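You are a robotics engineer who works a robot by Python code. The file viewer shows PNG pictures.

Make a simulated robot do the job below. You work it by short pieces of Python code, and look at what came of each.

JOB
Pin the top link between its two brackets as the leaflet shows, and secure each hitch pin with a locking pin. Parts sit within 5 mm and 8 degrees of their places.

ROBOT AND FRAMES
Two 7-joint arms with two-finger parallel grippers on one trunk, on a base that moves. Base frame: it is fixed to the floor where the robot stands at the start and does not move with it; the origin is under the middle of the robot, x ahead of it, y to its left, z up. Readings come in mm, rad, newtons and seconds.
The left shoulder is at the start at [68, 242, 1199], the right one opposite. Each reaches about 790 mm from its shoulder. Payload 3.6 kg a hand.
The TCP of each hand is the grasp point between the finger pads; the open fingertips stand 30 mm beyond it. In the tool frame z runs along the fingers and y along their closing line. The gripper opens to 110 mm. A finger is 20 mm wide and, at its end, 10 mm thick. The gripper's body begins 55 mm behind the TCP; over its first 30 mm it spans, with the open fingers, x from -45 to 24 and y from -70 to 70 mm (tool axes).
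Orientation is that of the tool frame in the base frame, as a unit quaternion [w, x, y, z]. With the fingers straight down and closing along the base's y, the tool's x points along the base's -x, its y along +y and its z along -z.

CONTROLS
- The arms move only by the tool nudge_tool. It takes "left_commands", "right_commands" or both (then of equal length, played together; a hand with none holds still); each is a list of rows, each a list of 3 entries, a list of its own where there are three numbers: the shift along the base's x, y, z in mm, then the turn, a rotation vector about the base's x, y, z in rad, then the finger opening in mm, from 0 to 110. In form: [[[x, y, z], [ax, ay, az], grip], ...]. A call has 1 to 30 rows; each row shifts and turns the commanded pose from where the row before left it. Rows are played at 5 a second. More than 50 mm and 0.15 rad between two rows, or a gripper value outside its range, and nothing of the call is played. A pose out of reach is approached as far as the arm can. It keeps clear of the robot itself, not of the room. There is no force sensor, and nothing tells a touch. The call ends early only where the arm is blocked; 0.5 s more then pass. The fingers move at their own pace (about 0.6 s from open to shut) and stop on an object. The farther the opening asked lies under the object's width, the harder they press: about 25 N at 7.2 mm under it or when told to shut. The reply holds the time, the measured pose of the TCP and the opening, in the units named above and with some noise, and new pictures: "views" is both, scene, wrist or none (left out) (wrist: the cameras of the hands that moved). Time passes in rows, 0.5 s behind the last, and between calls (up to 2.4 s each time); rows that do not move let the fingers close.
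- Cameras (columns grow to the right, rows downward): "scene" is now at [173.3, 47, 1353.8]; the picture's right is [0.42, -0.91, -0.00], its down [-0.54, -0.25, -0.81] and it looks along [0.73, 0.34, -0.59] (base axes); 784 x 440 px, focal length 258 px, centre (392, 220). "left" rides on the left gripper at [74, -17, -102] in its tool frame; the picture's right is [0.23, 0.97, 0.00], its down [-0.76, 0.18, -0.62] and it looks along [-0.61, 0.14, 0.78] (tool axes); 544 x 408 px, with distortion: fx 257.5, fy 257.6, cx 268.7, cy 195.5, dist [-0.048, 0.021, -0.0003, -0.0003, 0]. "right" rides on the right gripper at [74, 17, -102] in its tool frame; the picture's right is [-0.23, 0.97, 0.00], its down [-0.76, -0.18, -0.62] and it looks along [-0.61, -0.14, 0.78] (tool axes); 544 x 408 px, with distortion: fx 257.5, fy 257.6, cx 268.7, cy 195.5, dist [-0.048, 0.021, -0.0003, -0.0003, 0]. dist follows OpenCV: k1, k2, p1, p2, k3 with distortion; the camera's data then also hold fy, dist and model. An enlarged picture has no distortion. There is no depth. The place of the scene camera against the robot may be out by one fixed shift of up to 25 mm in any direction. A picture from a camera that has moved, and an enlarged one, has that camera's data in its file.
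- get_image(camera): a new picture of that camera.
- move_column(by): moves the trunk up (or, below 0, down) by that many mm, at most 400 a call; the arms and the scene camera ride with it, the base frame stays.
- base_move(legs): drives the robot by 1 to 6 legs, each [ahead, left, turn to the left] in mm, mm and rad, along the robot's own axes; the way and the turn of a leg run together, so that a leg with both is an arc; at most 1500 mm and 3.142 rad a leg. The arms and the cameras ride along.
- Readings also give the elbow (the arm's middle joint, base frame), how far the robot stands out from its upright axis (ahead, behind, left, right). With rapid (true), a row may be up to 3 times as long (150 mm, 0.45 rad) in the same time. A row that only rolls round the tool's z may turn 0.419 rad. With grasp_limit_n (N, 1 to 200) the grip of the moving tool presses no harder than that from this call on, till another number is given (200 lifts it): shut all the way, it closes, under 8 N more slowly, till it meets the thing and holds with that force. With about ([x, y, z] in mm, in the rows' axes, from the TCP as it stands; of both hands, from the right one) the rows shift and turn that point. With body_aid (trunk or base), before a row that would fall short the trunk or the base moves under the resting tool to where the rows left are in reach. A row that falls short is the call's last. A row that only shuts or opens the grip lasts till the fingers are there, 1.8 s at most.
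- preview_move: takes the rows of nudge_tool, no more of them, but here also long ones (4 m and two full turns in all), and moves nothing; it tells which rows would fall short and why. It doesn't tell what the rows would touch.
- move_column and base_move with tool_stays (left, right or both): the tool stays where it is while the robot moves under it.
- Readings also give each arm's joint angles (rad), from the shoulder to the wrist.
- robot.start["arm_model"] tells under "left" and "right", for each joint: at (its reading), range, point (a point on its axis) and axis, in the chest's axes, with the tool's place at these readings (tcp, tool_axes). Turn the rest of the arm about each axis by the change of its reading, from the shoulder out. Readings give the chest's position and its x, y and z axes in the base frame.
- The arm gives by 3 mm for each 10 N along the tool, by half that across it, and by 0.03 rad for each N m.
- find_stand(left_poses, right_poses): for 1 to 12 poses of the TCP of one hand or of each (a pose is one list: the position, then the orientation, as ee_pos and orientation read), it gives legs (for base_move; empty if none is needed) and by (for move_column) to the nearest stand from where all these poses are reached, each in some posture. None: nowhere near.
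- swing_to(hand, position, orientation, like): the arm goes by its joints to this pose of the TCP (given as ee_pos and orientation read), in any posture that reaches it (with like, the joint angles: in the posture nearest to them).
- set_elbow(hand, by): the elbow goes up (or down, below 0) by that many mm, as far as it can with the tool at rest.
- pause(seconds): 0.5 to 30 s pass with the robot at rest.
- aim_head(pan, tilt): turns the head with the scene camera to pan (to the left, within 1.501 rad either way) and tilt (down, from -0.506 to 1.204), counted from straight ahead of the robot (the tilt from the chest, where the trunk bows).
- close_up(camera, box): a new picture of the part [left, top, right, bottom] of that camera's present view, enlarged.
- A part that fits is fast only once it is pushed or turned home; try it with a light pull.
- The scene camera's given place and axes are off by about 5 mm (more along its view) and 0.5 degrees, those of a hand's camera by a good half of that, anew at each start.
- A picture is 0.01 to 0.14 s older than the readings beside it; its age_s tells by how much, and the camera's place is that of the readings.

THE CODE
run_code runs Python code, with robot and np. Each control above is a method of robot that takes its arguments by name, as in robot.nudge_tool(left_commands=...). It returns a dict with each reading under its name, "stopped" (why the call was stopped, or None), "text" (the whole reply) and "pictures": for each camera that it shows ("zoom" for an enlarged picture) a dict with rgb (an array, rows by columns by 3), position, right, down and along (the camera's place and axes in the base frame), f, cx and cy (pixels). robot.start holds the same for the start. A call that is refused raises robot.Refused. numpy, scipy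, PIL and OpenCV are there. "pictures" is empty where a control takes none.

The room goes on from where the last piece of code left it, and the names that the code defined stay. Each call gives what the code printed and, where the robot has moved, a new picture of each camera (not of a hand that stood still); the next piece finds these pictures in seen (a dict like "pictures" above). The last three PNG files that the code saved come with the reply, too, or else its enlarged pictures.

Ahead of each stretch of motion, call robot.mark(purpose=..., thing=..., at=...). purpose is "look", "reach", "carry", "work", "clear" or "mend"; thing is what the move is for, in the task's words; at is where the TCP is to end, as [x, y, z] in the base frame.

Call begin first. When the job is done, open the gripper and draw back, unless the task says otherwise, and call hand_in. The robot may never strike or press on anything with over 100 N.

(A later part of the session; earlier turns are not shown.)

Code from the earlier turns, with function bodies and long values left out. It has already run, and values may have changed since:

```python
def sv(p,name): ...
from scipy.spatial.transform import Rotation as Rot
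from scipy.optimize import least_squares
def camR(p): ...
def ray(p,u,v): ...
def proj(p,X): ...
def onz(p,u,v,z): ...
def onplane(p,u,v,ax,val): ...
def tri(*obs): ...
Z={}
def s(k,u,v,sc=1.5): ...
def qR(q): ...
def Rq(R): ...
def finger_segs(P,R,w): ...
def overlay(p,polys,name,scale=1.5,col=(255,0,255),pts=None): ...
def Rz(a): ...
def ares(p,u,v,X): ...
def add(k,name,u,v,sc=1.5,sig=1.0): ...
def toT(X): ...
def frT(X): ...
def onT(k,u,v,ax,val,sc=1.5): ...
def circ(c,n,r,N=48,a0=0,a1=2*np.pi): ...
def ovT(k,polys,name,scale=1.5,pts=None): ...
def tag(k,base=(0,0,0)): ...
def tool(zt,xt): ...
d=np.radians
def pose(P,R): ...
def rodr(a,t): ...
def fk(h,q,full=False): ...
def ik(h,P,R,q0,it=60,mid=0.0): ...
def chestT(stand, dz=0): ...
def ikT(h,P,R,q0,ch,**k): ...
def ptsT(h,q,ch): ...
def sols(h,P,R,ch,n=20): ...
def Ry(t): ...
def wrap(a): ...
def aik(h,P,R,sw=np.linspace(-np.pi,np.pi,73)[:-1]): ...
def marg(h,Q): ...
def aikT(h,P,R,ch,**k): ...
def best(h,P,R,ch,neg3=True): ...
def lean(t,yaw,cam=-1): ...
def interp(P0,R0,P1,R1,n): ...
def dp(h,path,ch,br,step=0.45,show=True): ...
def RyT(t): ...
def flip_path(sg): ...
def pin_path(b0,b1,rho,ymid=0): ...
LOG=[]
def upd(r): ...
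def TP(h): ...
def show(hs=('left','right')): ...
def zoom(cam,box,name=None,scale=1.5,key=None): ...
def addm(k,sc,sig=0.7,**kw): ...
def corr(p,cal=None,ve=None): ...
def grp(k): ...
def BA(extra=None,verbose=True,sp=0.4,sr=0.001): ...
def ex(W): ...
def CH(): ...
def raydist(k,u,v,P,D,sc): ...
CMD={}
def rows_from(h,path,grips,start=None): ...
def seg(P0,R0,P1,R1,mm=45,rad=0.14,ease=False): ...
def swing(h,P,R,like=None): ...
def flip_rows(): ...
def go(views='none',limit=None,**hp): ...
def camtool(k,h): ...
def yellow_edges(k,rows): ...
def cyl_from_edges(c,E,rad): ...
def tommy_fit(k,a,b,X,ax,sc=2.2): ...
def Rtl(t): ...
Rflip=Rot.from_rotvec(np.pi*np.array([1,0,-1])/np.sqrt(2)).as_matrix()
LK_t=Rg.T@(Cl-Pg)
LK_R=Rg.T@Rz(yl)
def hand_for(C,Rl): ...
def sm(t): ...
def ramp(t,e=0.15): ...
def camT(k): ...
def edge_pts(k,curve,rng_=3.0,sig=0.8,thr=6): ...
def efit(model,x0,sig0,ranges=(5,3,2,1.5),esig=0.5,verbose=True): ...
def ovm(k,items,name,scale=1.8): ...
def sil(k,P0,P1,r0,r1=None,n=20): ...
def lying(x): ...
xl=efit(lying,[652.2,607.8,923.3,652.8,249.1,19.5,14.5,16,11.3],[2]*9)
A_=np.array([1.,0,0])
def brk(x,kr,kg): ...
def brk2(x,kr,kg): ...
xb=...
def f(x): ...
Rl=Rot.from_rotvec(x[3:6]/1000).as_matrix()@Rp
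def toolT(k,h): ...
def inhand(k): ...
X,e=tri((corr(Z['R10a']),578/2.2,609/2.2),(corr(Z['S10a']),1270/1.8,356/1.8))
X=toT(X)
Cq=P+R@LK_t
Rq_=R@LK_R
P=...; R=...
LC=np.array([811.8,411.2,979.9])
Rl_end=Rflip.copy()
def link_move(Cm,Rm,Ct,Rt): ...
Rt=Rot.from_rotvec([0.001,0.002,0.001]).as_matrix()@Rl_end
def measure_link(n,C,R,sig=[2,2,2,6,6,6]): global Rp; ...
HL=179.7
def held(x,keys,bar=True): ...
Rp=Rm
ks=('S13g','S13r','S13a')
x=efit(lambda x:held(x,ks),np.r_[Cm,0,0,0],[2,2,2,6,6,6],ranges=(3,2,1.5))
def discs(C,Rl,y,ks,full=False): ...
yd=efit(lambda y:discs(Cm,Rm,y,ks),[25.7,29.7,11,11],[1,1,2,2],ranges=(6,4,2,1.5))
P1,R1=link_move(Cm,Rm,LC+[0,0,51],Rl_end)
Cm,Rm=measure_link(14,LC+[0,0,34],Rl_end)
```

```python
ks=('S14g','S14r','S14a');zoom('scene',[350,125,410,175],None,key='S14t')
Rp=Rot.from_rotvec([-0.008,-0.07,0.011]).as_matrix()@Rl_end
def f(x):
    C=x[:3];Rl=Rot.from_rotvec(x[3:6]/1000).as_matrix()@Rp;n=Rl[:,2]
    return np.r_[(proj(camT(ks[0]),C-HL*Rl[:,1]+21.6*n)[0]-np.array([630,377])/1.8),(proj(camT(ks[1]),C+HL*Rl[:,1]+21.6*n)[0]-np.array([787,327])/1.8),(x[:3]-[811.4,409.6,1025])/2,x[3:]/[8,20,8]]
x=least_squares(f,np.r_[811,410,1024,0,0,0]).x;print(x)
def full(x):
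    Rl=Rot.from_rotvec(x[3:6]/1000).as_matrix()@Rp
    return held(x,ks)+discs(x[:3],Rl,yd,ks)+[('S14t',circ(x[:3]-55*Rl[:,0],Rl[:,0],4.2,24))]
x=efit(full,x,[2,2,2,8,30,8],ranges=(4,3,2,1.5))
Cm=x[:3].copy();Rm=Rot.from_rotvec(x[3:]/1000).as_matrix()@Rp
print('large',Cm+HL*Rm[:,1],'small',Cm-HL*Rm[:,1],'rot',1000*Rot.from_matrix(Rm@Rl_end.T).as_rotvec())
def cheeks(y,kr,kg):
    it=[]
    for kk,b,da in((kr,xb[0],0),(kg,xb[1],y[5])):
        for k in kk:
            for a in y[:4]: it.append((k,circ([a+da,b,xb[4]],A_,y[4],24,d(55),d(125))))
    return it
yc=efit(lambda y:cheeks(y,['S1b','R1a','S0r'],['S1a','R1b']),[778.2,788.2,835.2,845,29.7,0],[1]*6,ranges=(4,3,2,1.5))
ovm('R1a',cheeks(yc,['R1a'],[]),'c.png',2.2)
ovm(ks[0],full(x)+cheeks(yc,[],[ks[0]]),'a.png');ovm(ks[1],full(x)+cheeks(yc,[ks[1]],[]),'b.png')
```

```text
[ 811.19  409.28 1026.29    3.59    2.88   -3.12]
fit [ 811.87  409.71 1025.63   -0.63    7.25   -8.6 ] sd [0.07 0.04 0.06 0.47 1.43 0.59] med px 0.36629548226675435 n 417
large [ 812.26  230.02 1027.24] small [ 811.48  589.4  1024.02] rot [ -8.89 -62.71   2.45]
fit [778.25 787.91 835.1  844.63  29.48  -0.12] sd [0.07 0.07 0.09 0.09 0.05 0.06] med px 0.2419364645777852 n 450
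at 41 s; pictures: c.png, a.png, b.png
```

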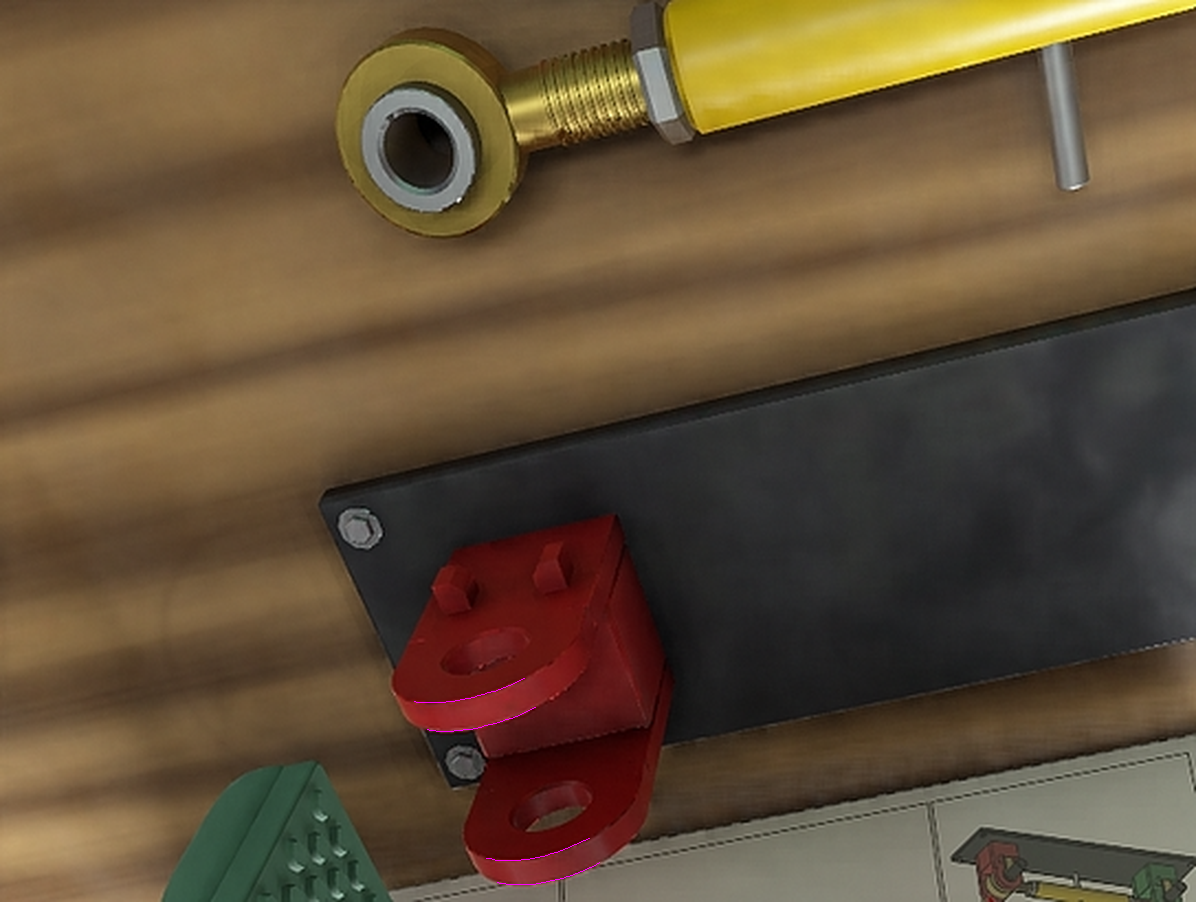

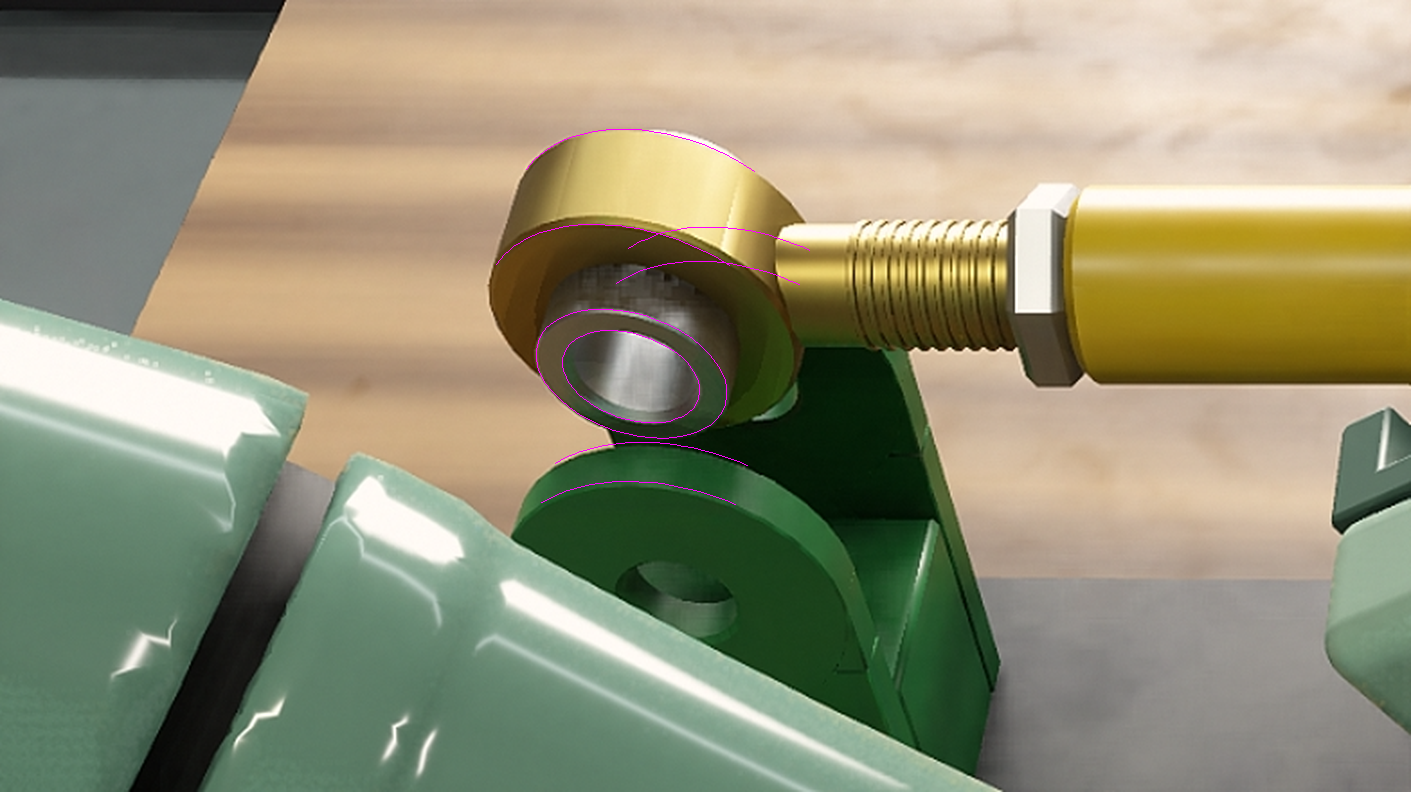

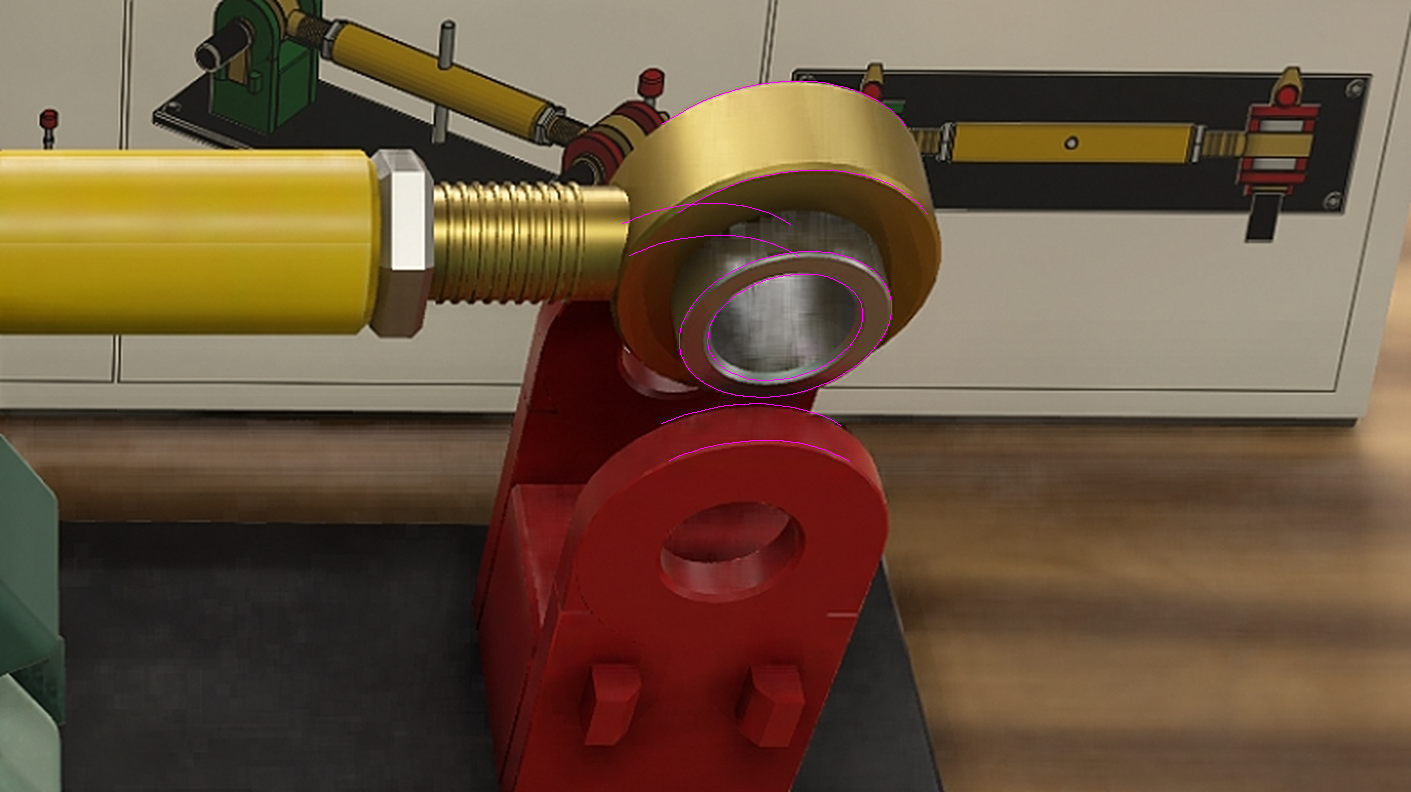

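```python
robot.mark(purpose='mend',thing='top link',at=frT(LC-[12,0,0]).tolist())
P1,R1=CMD['left']
r=go(left=([(P1+[0,0,6],R1),(P1+[-0.6,0,12],R1),(P1+[-2,0,16.5],R1)],0));show(['left'])
def refcam(keys_r,keys_g,allk):
    """re-register the scene pictures of one instant on the brackets (small rotation of the camera)"""
    for k in allk:
        if 'orig' in Z[k]: Z[k].update(Z[k]['orig'])
    def m(y):
        it=[]
        for kk,b in((keys_r,xb[0]),(keys_g,xb[1])):
            for k in kk:
                it+=[(k,circ([a,b,xb[4]],A_,29.5,24,d(55),d(125))+[0,y[0],y[1]]) for a in yc[:2]]
                it+=[(k,circ([yc[0],b,xb[4]],A_,xb[6] if b<400 else xb[7])+[0,y[0],y[1]])]
                if b<400: it+=[(k,np.linspace([yc[0],b-30,900],[yc[0],b-30,975],20)+[0,y[0],y[1]])]
        return it
    y=efit(m,[0,0],[1,1],ranges=(4,3,2,1.5),verbose=False);print('cam offset b,z',y)
    for k in allk:
        Z[k].setdefault('orig',{'position':np.array(Z[k]['position'])});Z[k]['position']=Z[k]['orig']['position']-frT([0,y[0],y[1]])
def measure_link(n,C,R,sig=[2,2,2,6,10,6],picks=None,new=True):
    global Rp
    Rp=R;c=camT('S12a');c0=dict(c);c0.update(f=258.3,cx=392,cy=220)
    ks=(f'S{n}g',f'S{n}r',f'S{n}a',f'S{n}t')
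    if new:
        ug=proj(c0,[800,591,C[2]])[0];ur=proj(c0,[800,231,C[2]])[0];ut=proj(c0,C+[0,0,50])[0]
        zoom('scene',[ug[0]-50,ug[1]-30,ug[0]+60,ug[1]+35],key=ks[0]);zoom('scene',[ur[0]-60,ur[1]-25,ur[0]+50,ur[1]+45],key=ks[1]);zoom('scene',[262,100,500,235],key=ks[2]);zoom('scene',[ut[0]-50,ut[1]-30,ut[0]+50,ut[1]+30],key=ks[3])
    refcam([ks[1]],[ks[0]],ks)
    def full(x):
        Rl=Rot.from_rotvec(x[3:6]/1000).as_matrix()@Rp
        return (held(x,ks) if C[2]>1015 else held(x,(None,None,ks[2])))+discs(x[:3],Rl,yd,ks)+[(ks[3],circ(x[:3]-55*Rl[:,0],Rl[:,0],4.2,24))]
    x=efit(full,np.r_[C,0,0,0],sig,ranges=(7,5,3,2,1.5))
    Rl=Rot.from_rotvec(x[3:6]/1000).as_matrix()@Rp
    print('large',x[:3]+HL*Rl[:,1],'small',x[:3]-HL*Rl[:,1],'rot',1000*Rot.from_matrix(Rl@Rl_end.T).as_rotvec())
    it=full(x)+held(x,ks)+cheeks(yc,[ks[1]],[ks[0]]);ovm(ks[0],it,'a.png');ovm(ks[1],it,'b.png');ovm(ks[3],it,'c.png',1)
    return x[:3].copy(),Rl
Cm,Rm=measure_link(15,np.array([810.5,411,1030.4]),Rot.from_rotvec([0,-0.012,0]).as_matrix()@Rl_end)
```

```text
left err [-0.05  0.28 -0.75] rot mrad [ 1.14  5.59 -0.71]
t 42.5 base [246.2  391.69] 0.15 chest [ 276.05  390.85 1280.7 ] tilt [0.076, 0.0174, 0.997]
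left [ 800.35  411.92 1030.9 ] x [0.025, 0.852, -0.523] z [1.0, -0.02, 0.015] grip 50.7 q [ 1.45  0.12 -2.19  1.61  0.4  -1.98  1.82] elbow [ 597.08  647.92 1201.4 ]
cam offset b,z [ 0.03 -0.94]
fit [ 810.28  411.29 1031.68    0.61   -8.84   -2.61] sd [0.08 0.04 0.07 0.54 1.44 0.67] med px 0.3177174491987867 n 411
large [ 809.81  231.59 1031.57] small [ 810.75  590.99 1031.79] rot [  0.6  -20.84  -2.62]
at 42 s; pictures: scene, left, a.png, b.png, c.png
```

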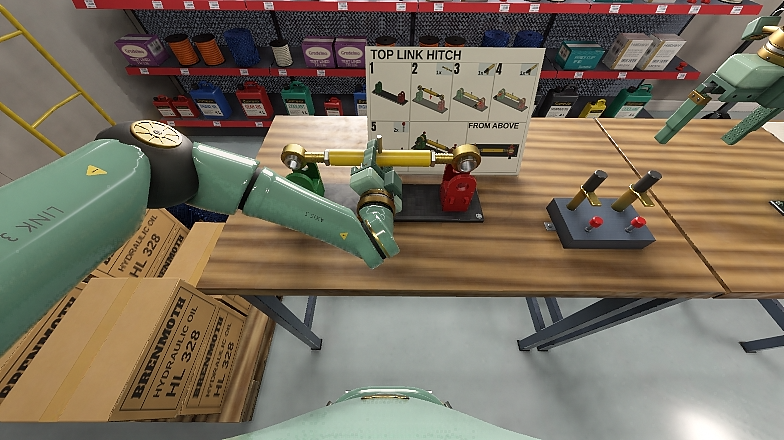

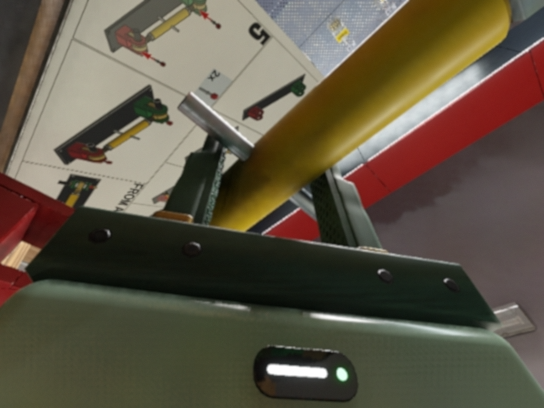

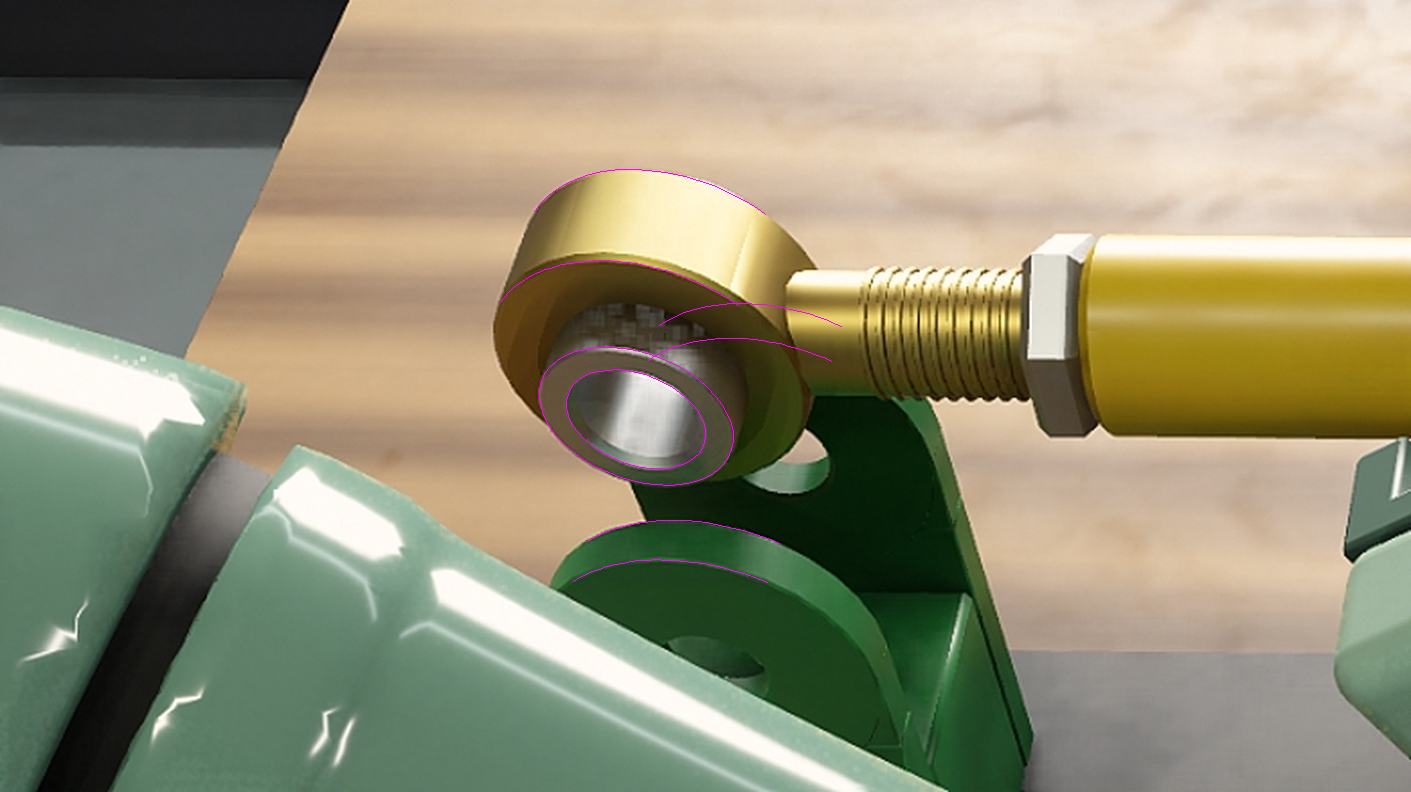

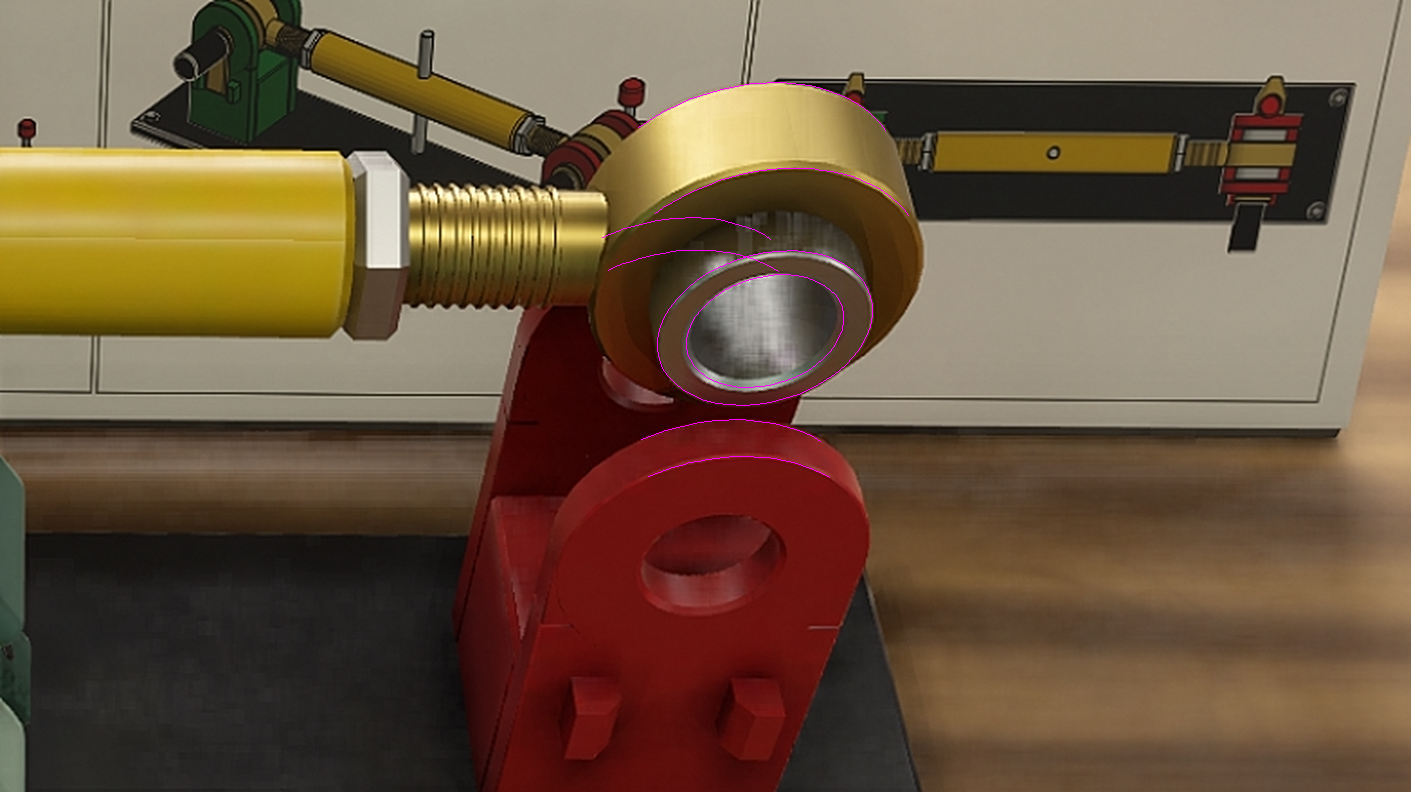

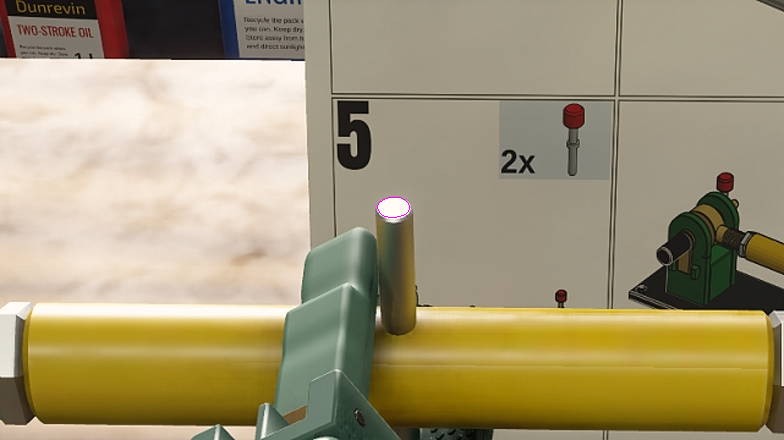

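```python
robot.mark(purpose='carry',thing='top link',at=frT(LC-[12,0,0]).tolist())
P1,R1=link_move(Cm,Rm,[810.7,411.3,1031],Rot.from_rotvec([0,-0.002,-0.001]).as_matrix()@Rl_end)
r=go(left=([(P1,R1)]+[(P1-[0,0,z_],R1) for z_ in(1,3,6,9,11)],0));show(['left'])
Cm,Rm=measure_link(16,np.array([810.7,411.3,1020.5]),Rl_end)
```

```text
left err [ 0.33  0.21 -0.36] rot mrad [-1.6   1.68  0.79]
t 43.9 base [246.2  391.69] 0.15 chest [ 276.1   391.05 1280.8 ] tilt [0.076, 0.0175, 0.997]
left [ 801.15  411.84 1019.8 ] x [0.015, 0.85, -0.526] z [1.0, -0.017, -0.0] grip 50.7 q [ 1.43  0.11 -2.19  1.58  0.39 -1.96  1.82] elbow [ 593.62  644.4  1195.6 ]
cam offset b,z [ 0.06 -0.89]
fit [ 810.89  410.43 1020.55   -0.7    -6.53   -1.31] sd [0.09 0.04 0.08 0.57 1.42 0.67] med px 0.28399163987363935 n 398
large [ 810.65  230.73 1020.67] small [ 811.12  590.13 1020.42] rot [-0.7  -6.53 -1.31]
at 44 s; pictures: scene, left, a.png, b.png, c.png
```

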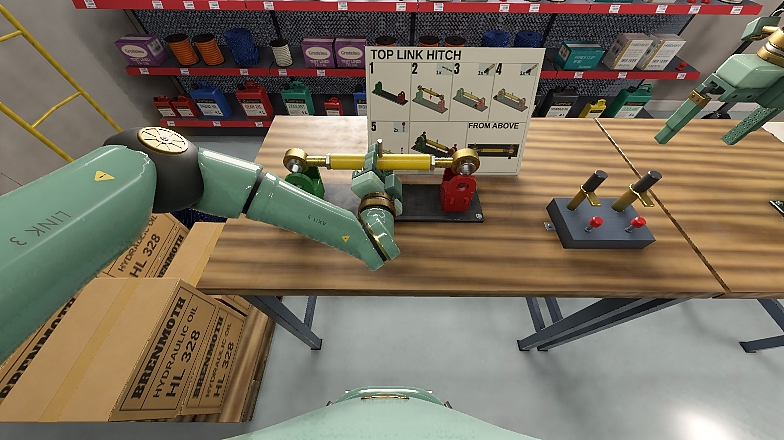

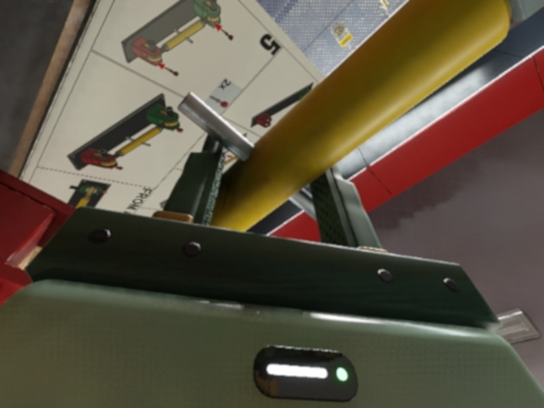

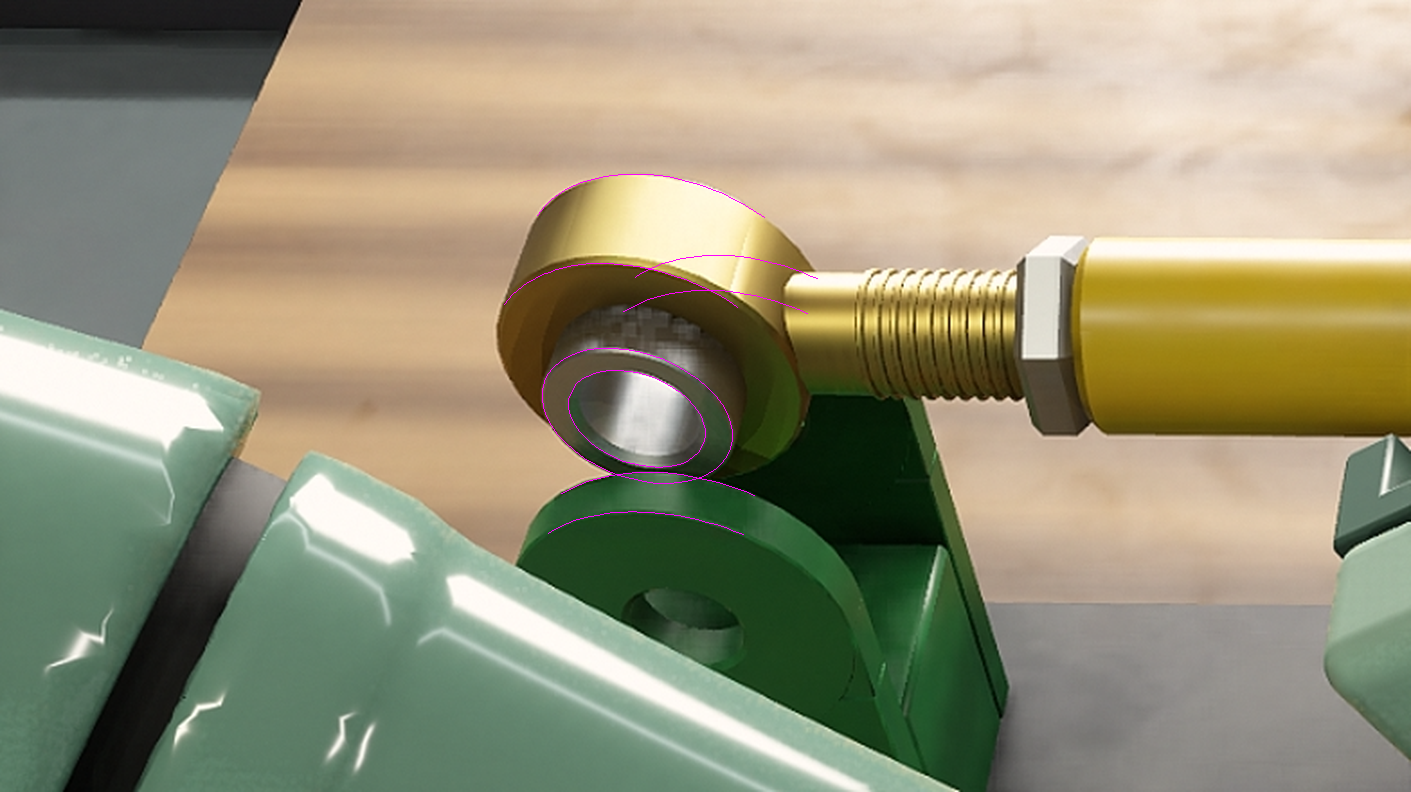

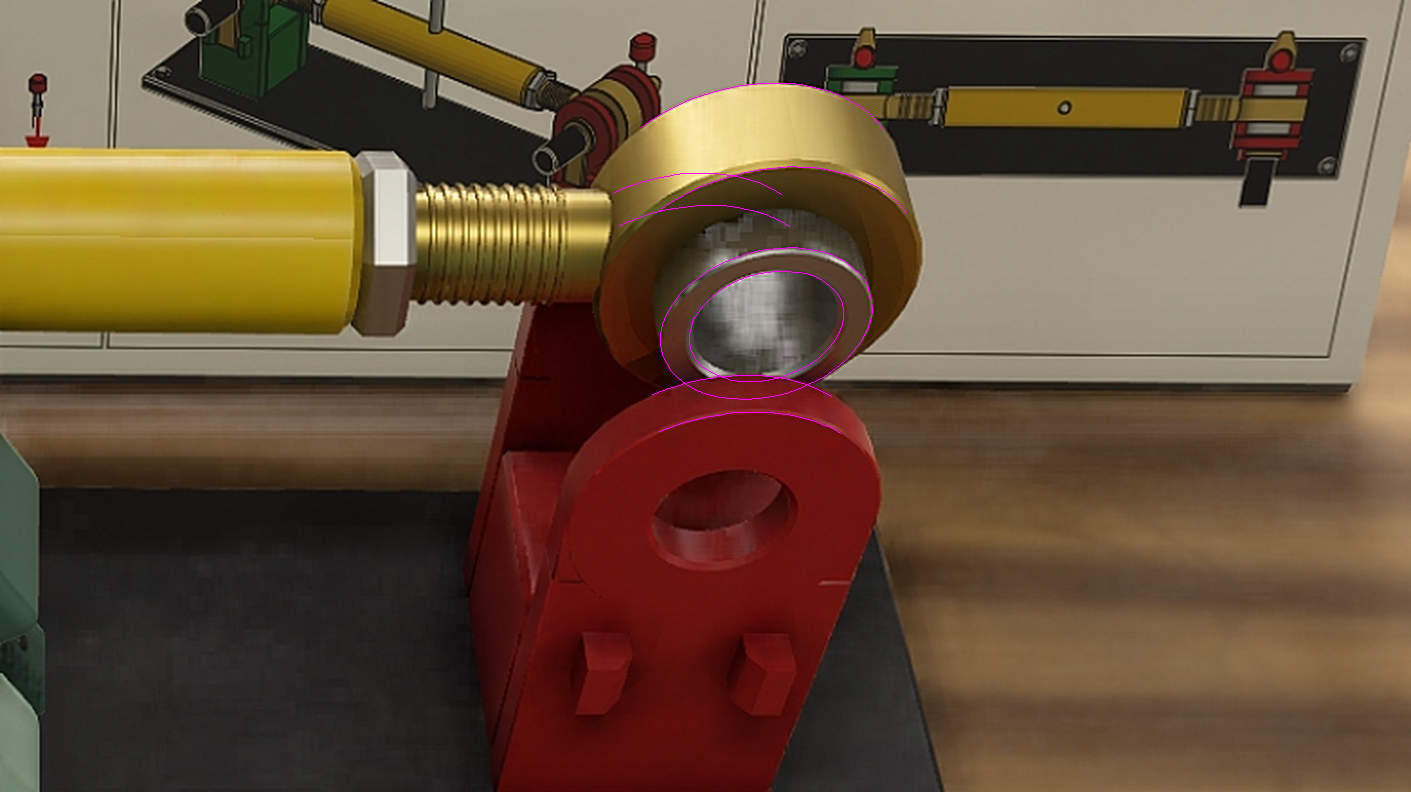

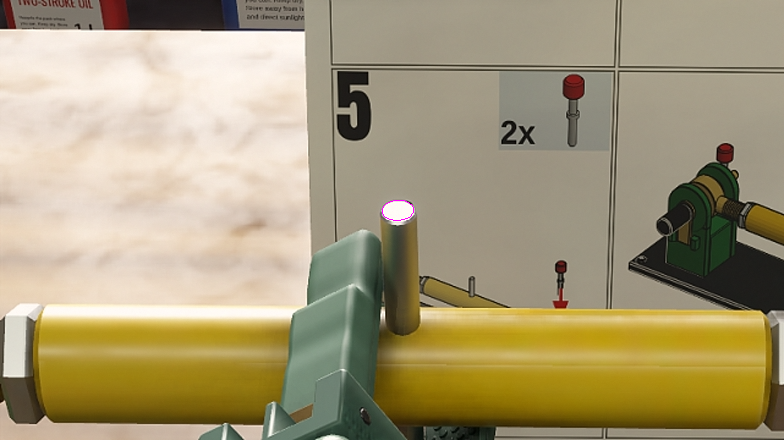

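```python
P1,R1=link_move(Cm,Rm,[811.1,411.2,1020.5],Rot.from_rotvec([0,-0.002,-0.001]).as_matrix()@Rl_end)
P0,R0=CMD['left']
r=go(left=([(P0+(P1-P0)*t-[0,0,z_],R1) for t,z_ in((.3,4),(.6,12),(1,21),(1,30),(1,37),(1,40.6))],0));show(['left'])
Cm,Rm=measure_link(17,np.array([811.1,411.2,980.2]),Rl_end)
UP=np.array([0,0,1.])
def pinm(y,keys,rs):
    top=y[:3];ax=np.array([y[3]/1000,y[4]/1000,1]);ax/=np.linalg.norm(ax);it=[]
    for k in keys:
        it+=sil(k,top-5*ax,top-30*ax,y[5])+sil(k,top-72*ax,top-100*ax,y[6])+[(k,circ(top,ax,y[7]))]
    return it
yp2=efit(lambda y:pinm(y,['S1c','R1c','R2a','S0c'],12.5),[772,-148.2,1028.5,0,0,12,12.5,10.5],[1,1,1,15,15,.5,.5,1])
yp1=efit(lambda y:pinm(y,['S1c','R1c','R2a','S0c'],9.5),[772.1,-38.2,1028.5,0,0,12,9.5,10.5],[1,1,1,15,15,.5,.5,1])
for k1,u1,v1,s1,k2,u2,v2,s2 in[('S1c',1052,377,1.8,'R2a',950,624,2.2),('S1c',1139,377,1.8,'R2a',856,641,2.2),('S1c',594,373,1.8,'R2a',315,760,2.2),('S1c',673,373,1.8,'R2a',397,742,2.2)]:
    pass
for a,b in(((1095,374),(903,631)),((633,371),(356,751))):
    X,e=tri((camT('S1c'),a[0]/1.8,a[1]/1.8),(camT('R2a'),b[0]/2.2,b[1]/2.2));print('flag end',X,e)
```

```text
left err [ 0.02  0.8  -1.06] rot mrad [ 0.77  6.47 -2.17]
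t 45.5 base [246.2  391.69] 0.15 chest [ 276.05  390.85 1281.  ] tilt [0.0759, 0.0174, 0.997]
left [801.05 413.2  978.5 ] x [0.012, 0.852, -0.523] z [1.0, -0.02, -0.01] grip 50.7 q [ 1.33  0.08 -2.21  1.46  0.3  -1.9   1.83] elbow [ 584.01  636.43 1167.5 ]
cam offset b,z [-0.04 -0.49]
fit [810.8  411.18 979.69   0.7   -3.19  -3.14] sd [0.15 0.05 0.14 0.89 1.83 0.98] med px 0.25353016213866136 n 259
large [810.24 231.48 979.56] small [811.37 590.88 979.82] rot [ 0.7  -3.19 -3.14]
fit [ 771.98 -148.23 1028.68   -4.49    2.74   11.79   12.6    10.51] sd [0.04 0.03 0.05 0.72 0.63 0.03 0.02 0.03] med px 0.3125511194751985 n 488
fit [ 771.83  -38.18 1028.76   -2.22    3.53   11.83    9.35   10.49] sd [0.03 0.04 0.04 0.63 0.67 0.03 0.02 0.03] med px 0.2745028062031591 n 481
flag end [ 727.63 -147.97  983.26] [0.79 0.79]
flag end [727.05 -38.17 983.72] [0.49 0.49]
at 46 s; pictures: scene, left, a.png, b.png, c.png
```

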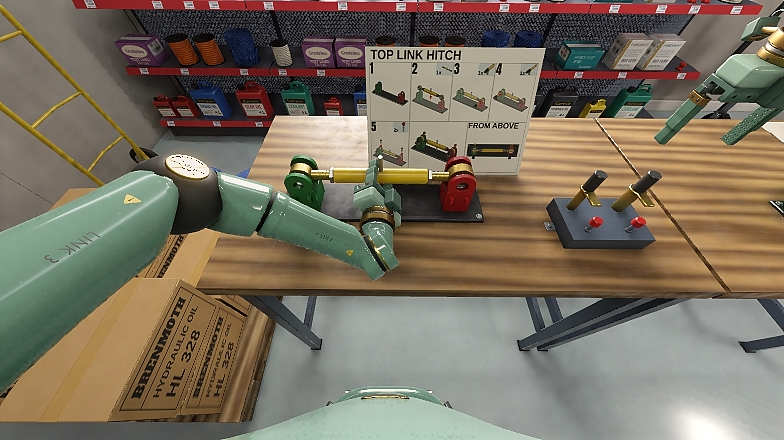

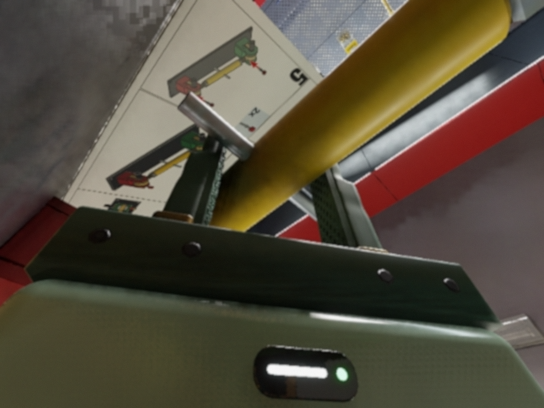

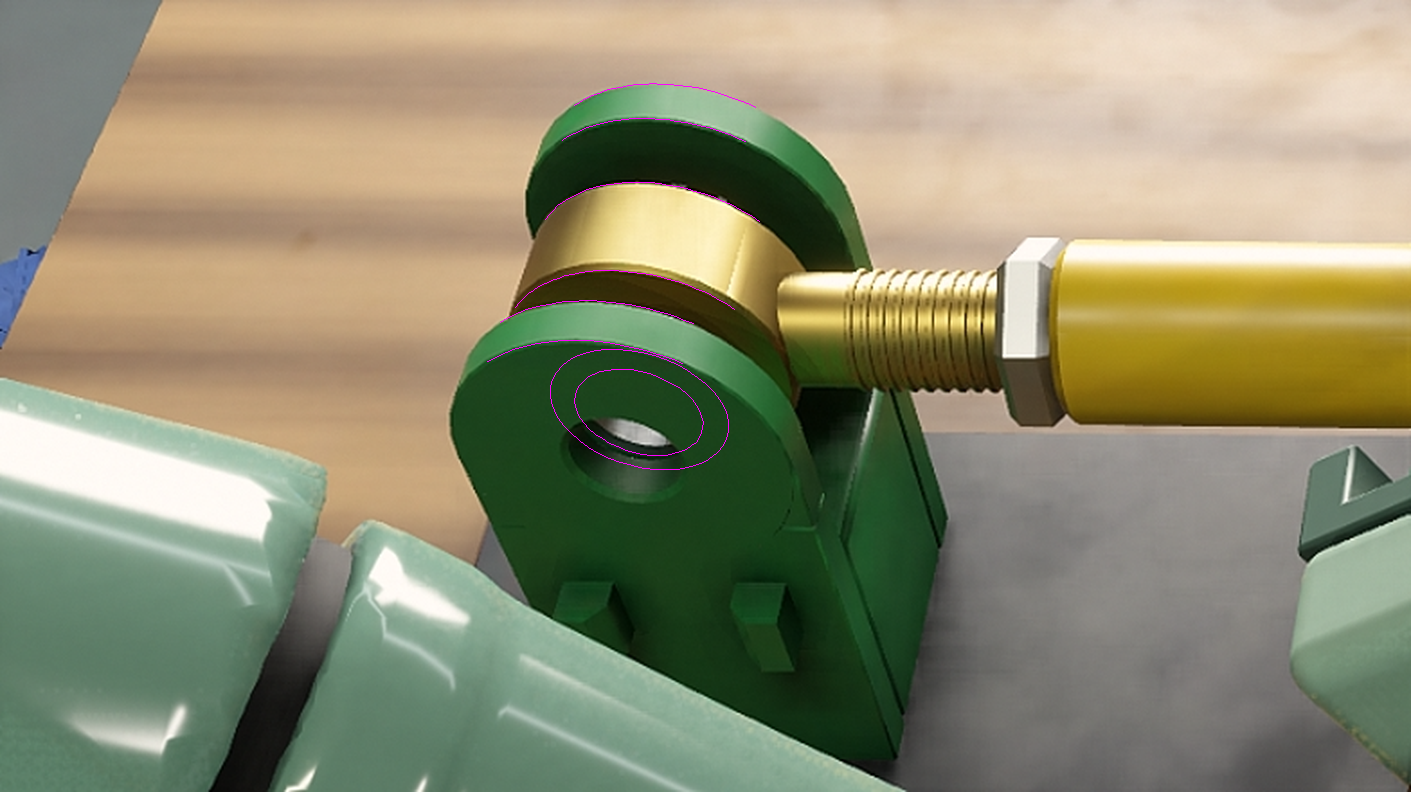

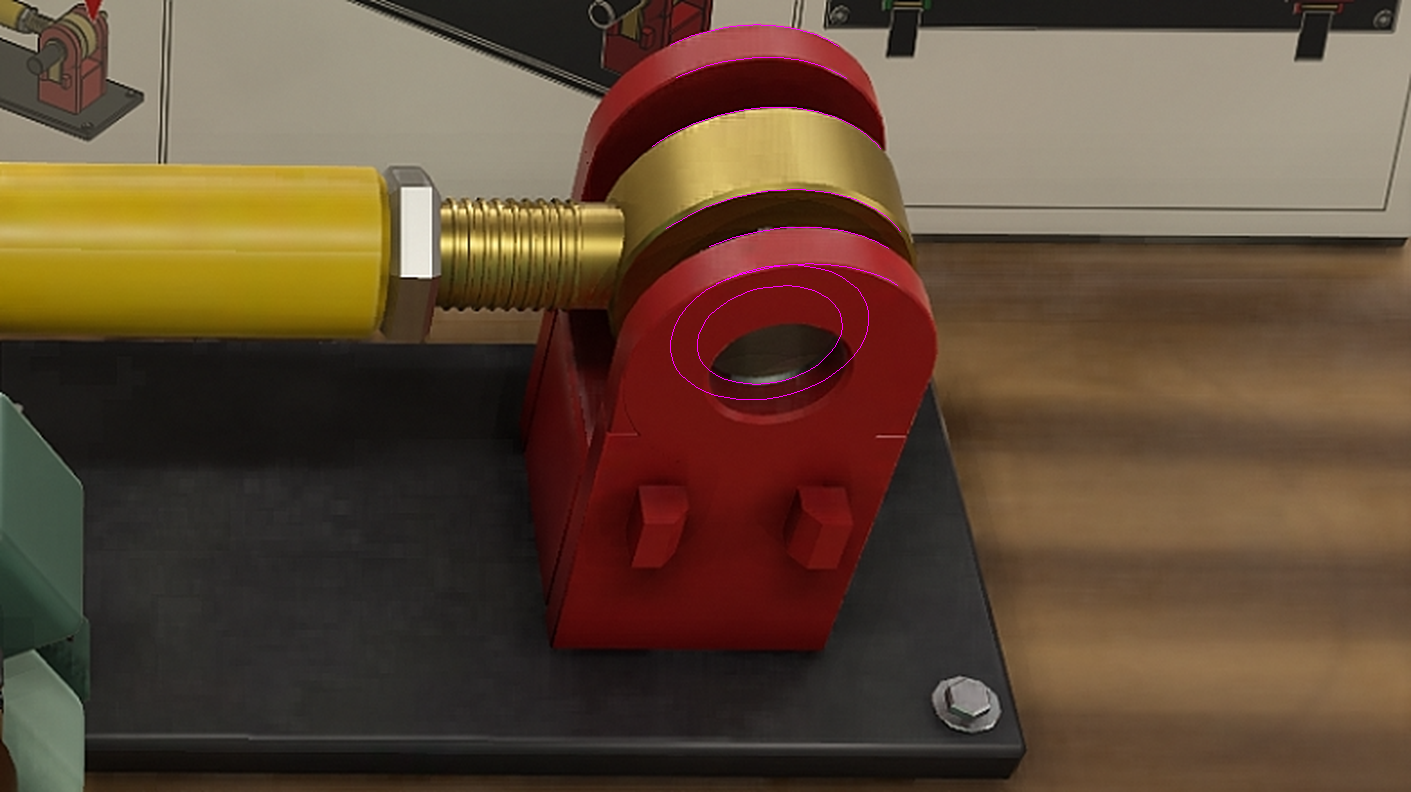

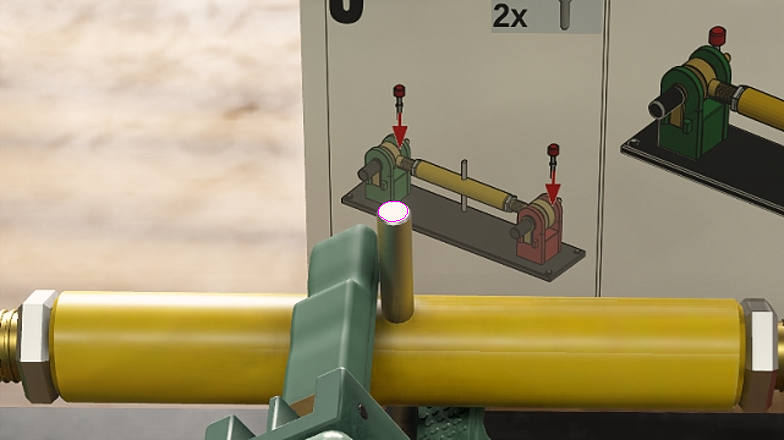

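```python
Rv=tool([0,0,-1],[0,-1,0]);Rh=Ry(-np.pi/2)@Rv;print(Rh)
Pp2=np.array([772.0,-148.25,1016.0])
P0,R0=CMD['right'];n=13
app=[(P0+(Pp2-P0)*np.array([1,1,0])*sm(i/10)+[0,0,(1062-P0[2])*(i/n)],Rz(-np.pi/2*ramp(i/n,0.12))@R0) for i in range(1,n+1)]+[(Pp2+[0,0,z_],Rv) for z_ in(28,12,3,0)]
from scipy.interpolate import PchipInterpolator as PC
def carry_path(Pp,Pend,N=24):
    t=[0,0.12,0.3,0.55,0.8,1]
    K=np.array([Pp+[0,0,52],Pp+[-4,0,68],[750,Pp[1]+12,1092],[690,Pp[1]+100,1085],[632,Pend[1]-100,1025],Pend]);f=PC(t,K)
    return [(f(i/N),Ry(-np.pi/2*ramp(i/N/0.62,0.15))@Rv) for i in range(1,N+1)]
Ppre=np.array([620,231.5,979.9])
lift=[(Pp2+[0,0,z_],Rv) for z_ in(3,10,22,37,52)];cp=carry_path(Pp2,Ppre)
for P,R in cp[::2]: print(P,'tip',P+136*R[:,2],'flag',P+34*R[:,2]+45*(R@Rv.T@[-1,0,0]))
pv=app[2::4]+[app[-1],lift[-1]]+cp[1::2]+[(Ppre+[125,0,0],Rh)]
print(robot.preview_move(right_commands=rows_from('right',pv,[44]*len(pv)))['text'])
```

```text
[[ 0. -0.  1.]
 [-1.  0.  0.]
 [ 0. -1. -0.]]
[ 771.23 -148.25 1074.79] tip [ 775.01 -148.25  938.85] flag [ 727.19 -148.25 1039.56]
[ 767.75 -148.24 1084.34] tip [ 799.28 -148.24  952.05] flag [ 731.86 -148.24 1040.84]
[ 761.19 -144.8  1089.47] tip [ 824.28 -144.8   968.99] flag [ 737.1  -144.8  1038.47]
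[ 751.14 -137.14 1091.98] tip [ 841.91 -137.14  990.7 ] flag [ 740.32 -137.14 1036.62]
[ 735.68 -120.71 1091.28] tip [ 848.56 -120.71 1015.43] flag [ 738.8  -120.71 1034.96]
[ 714.02  -90.14 1088.98] tip [ 842.09  -90.14 1043.2 ] flag [ 730.89  -90.14 1035.16]
[ 692.    -52.19 1085.41] tip [ 827.34  -52.19 1072.06] flag [ 721.41  -52.19 1037.29]
[ 670.27   -1.28 1073.86] tip [ 806.27   -1.28 1073.86] flag [ 704.27   -1.28 1028.86]
[ 648.08   65.24 1050.76] tip [ 784.08   65.24 1050.76] flag [ 682.08   65.24 1005.76]
[ 632.85  126.48 1026.99] tip [ 768.85  126.48 1026.99] flag [666.85 126.48 981.99]
[ 625.47  173.23 1007.78] tip [ 761.47  173.23 1007.78] flag [659.47 173.23 962.78]
[620.7  213.8  989.08] tip [756.7  213.8  989.08] flag [654.7  213.8  944.08]
every row is in reach
at 46 s; pictures: scene
```

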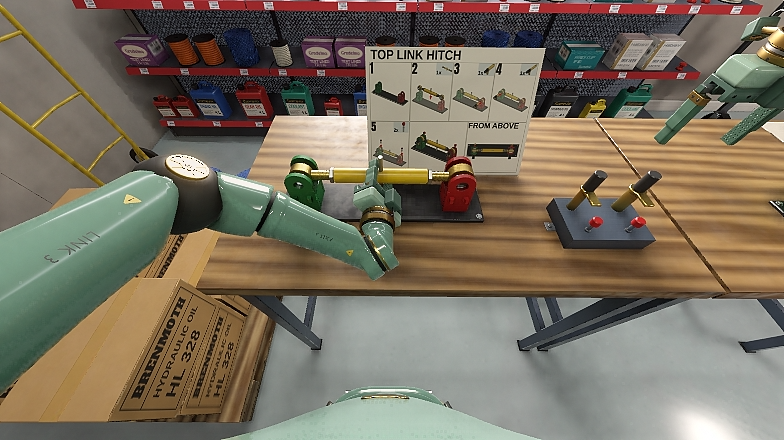

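```python
robot.mark(purpose='reach',thing='thick hitch pin',at=frT(Pp2).tolist())
r=go(right=(app,44));show()
zoom('right',[170,40,370,240],'a.png',2.2,key='R18a');zoom('scene',[580,110,720,250],'b.png',1.8,key='S18a');
```

```text
right err [ 2.41 -0.41 -1.1 ] rot mrad [-2.18  5.94  1.97]
t 49.1 base [246.2  391.69] 0.15 chest [ 276.9   391.89 1280.1 ] tilt [0.0769, 0.0176, 0.9969]
left [801.54 413.09 978.1 ] x [0.012, 0.852, -0.523] z [1.0, -0.02, -0.01] grip 50.7 q [ 1.34  0.08 -2.21  1.47  0.31 -1.9   1.83] elbow [ 587.9   638.62 1167.6 ]
right [ 774.41 -148.66 1014.9 ] x [0.002, -1.0, 0.002] z [-0.006, -0.002, -1.0] grip 44.1 q [ 1.56  0.98 -1.69  0.89  2.16 -1.66 -1.16] elbow [ 492.84  -91.67 1256.8 ]
at 49 s; pictures: scene, right, a.png, b.png
```

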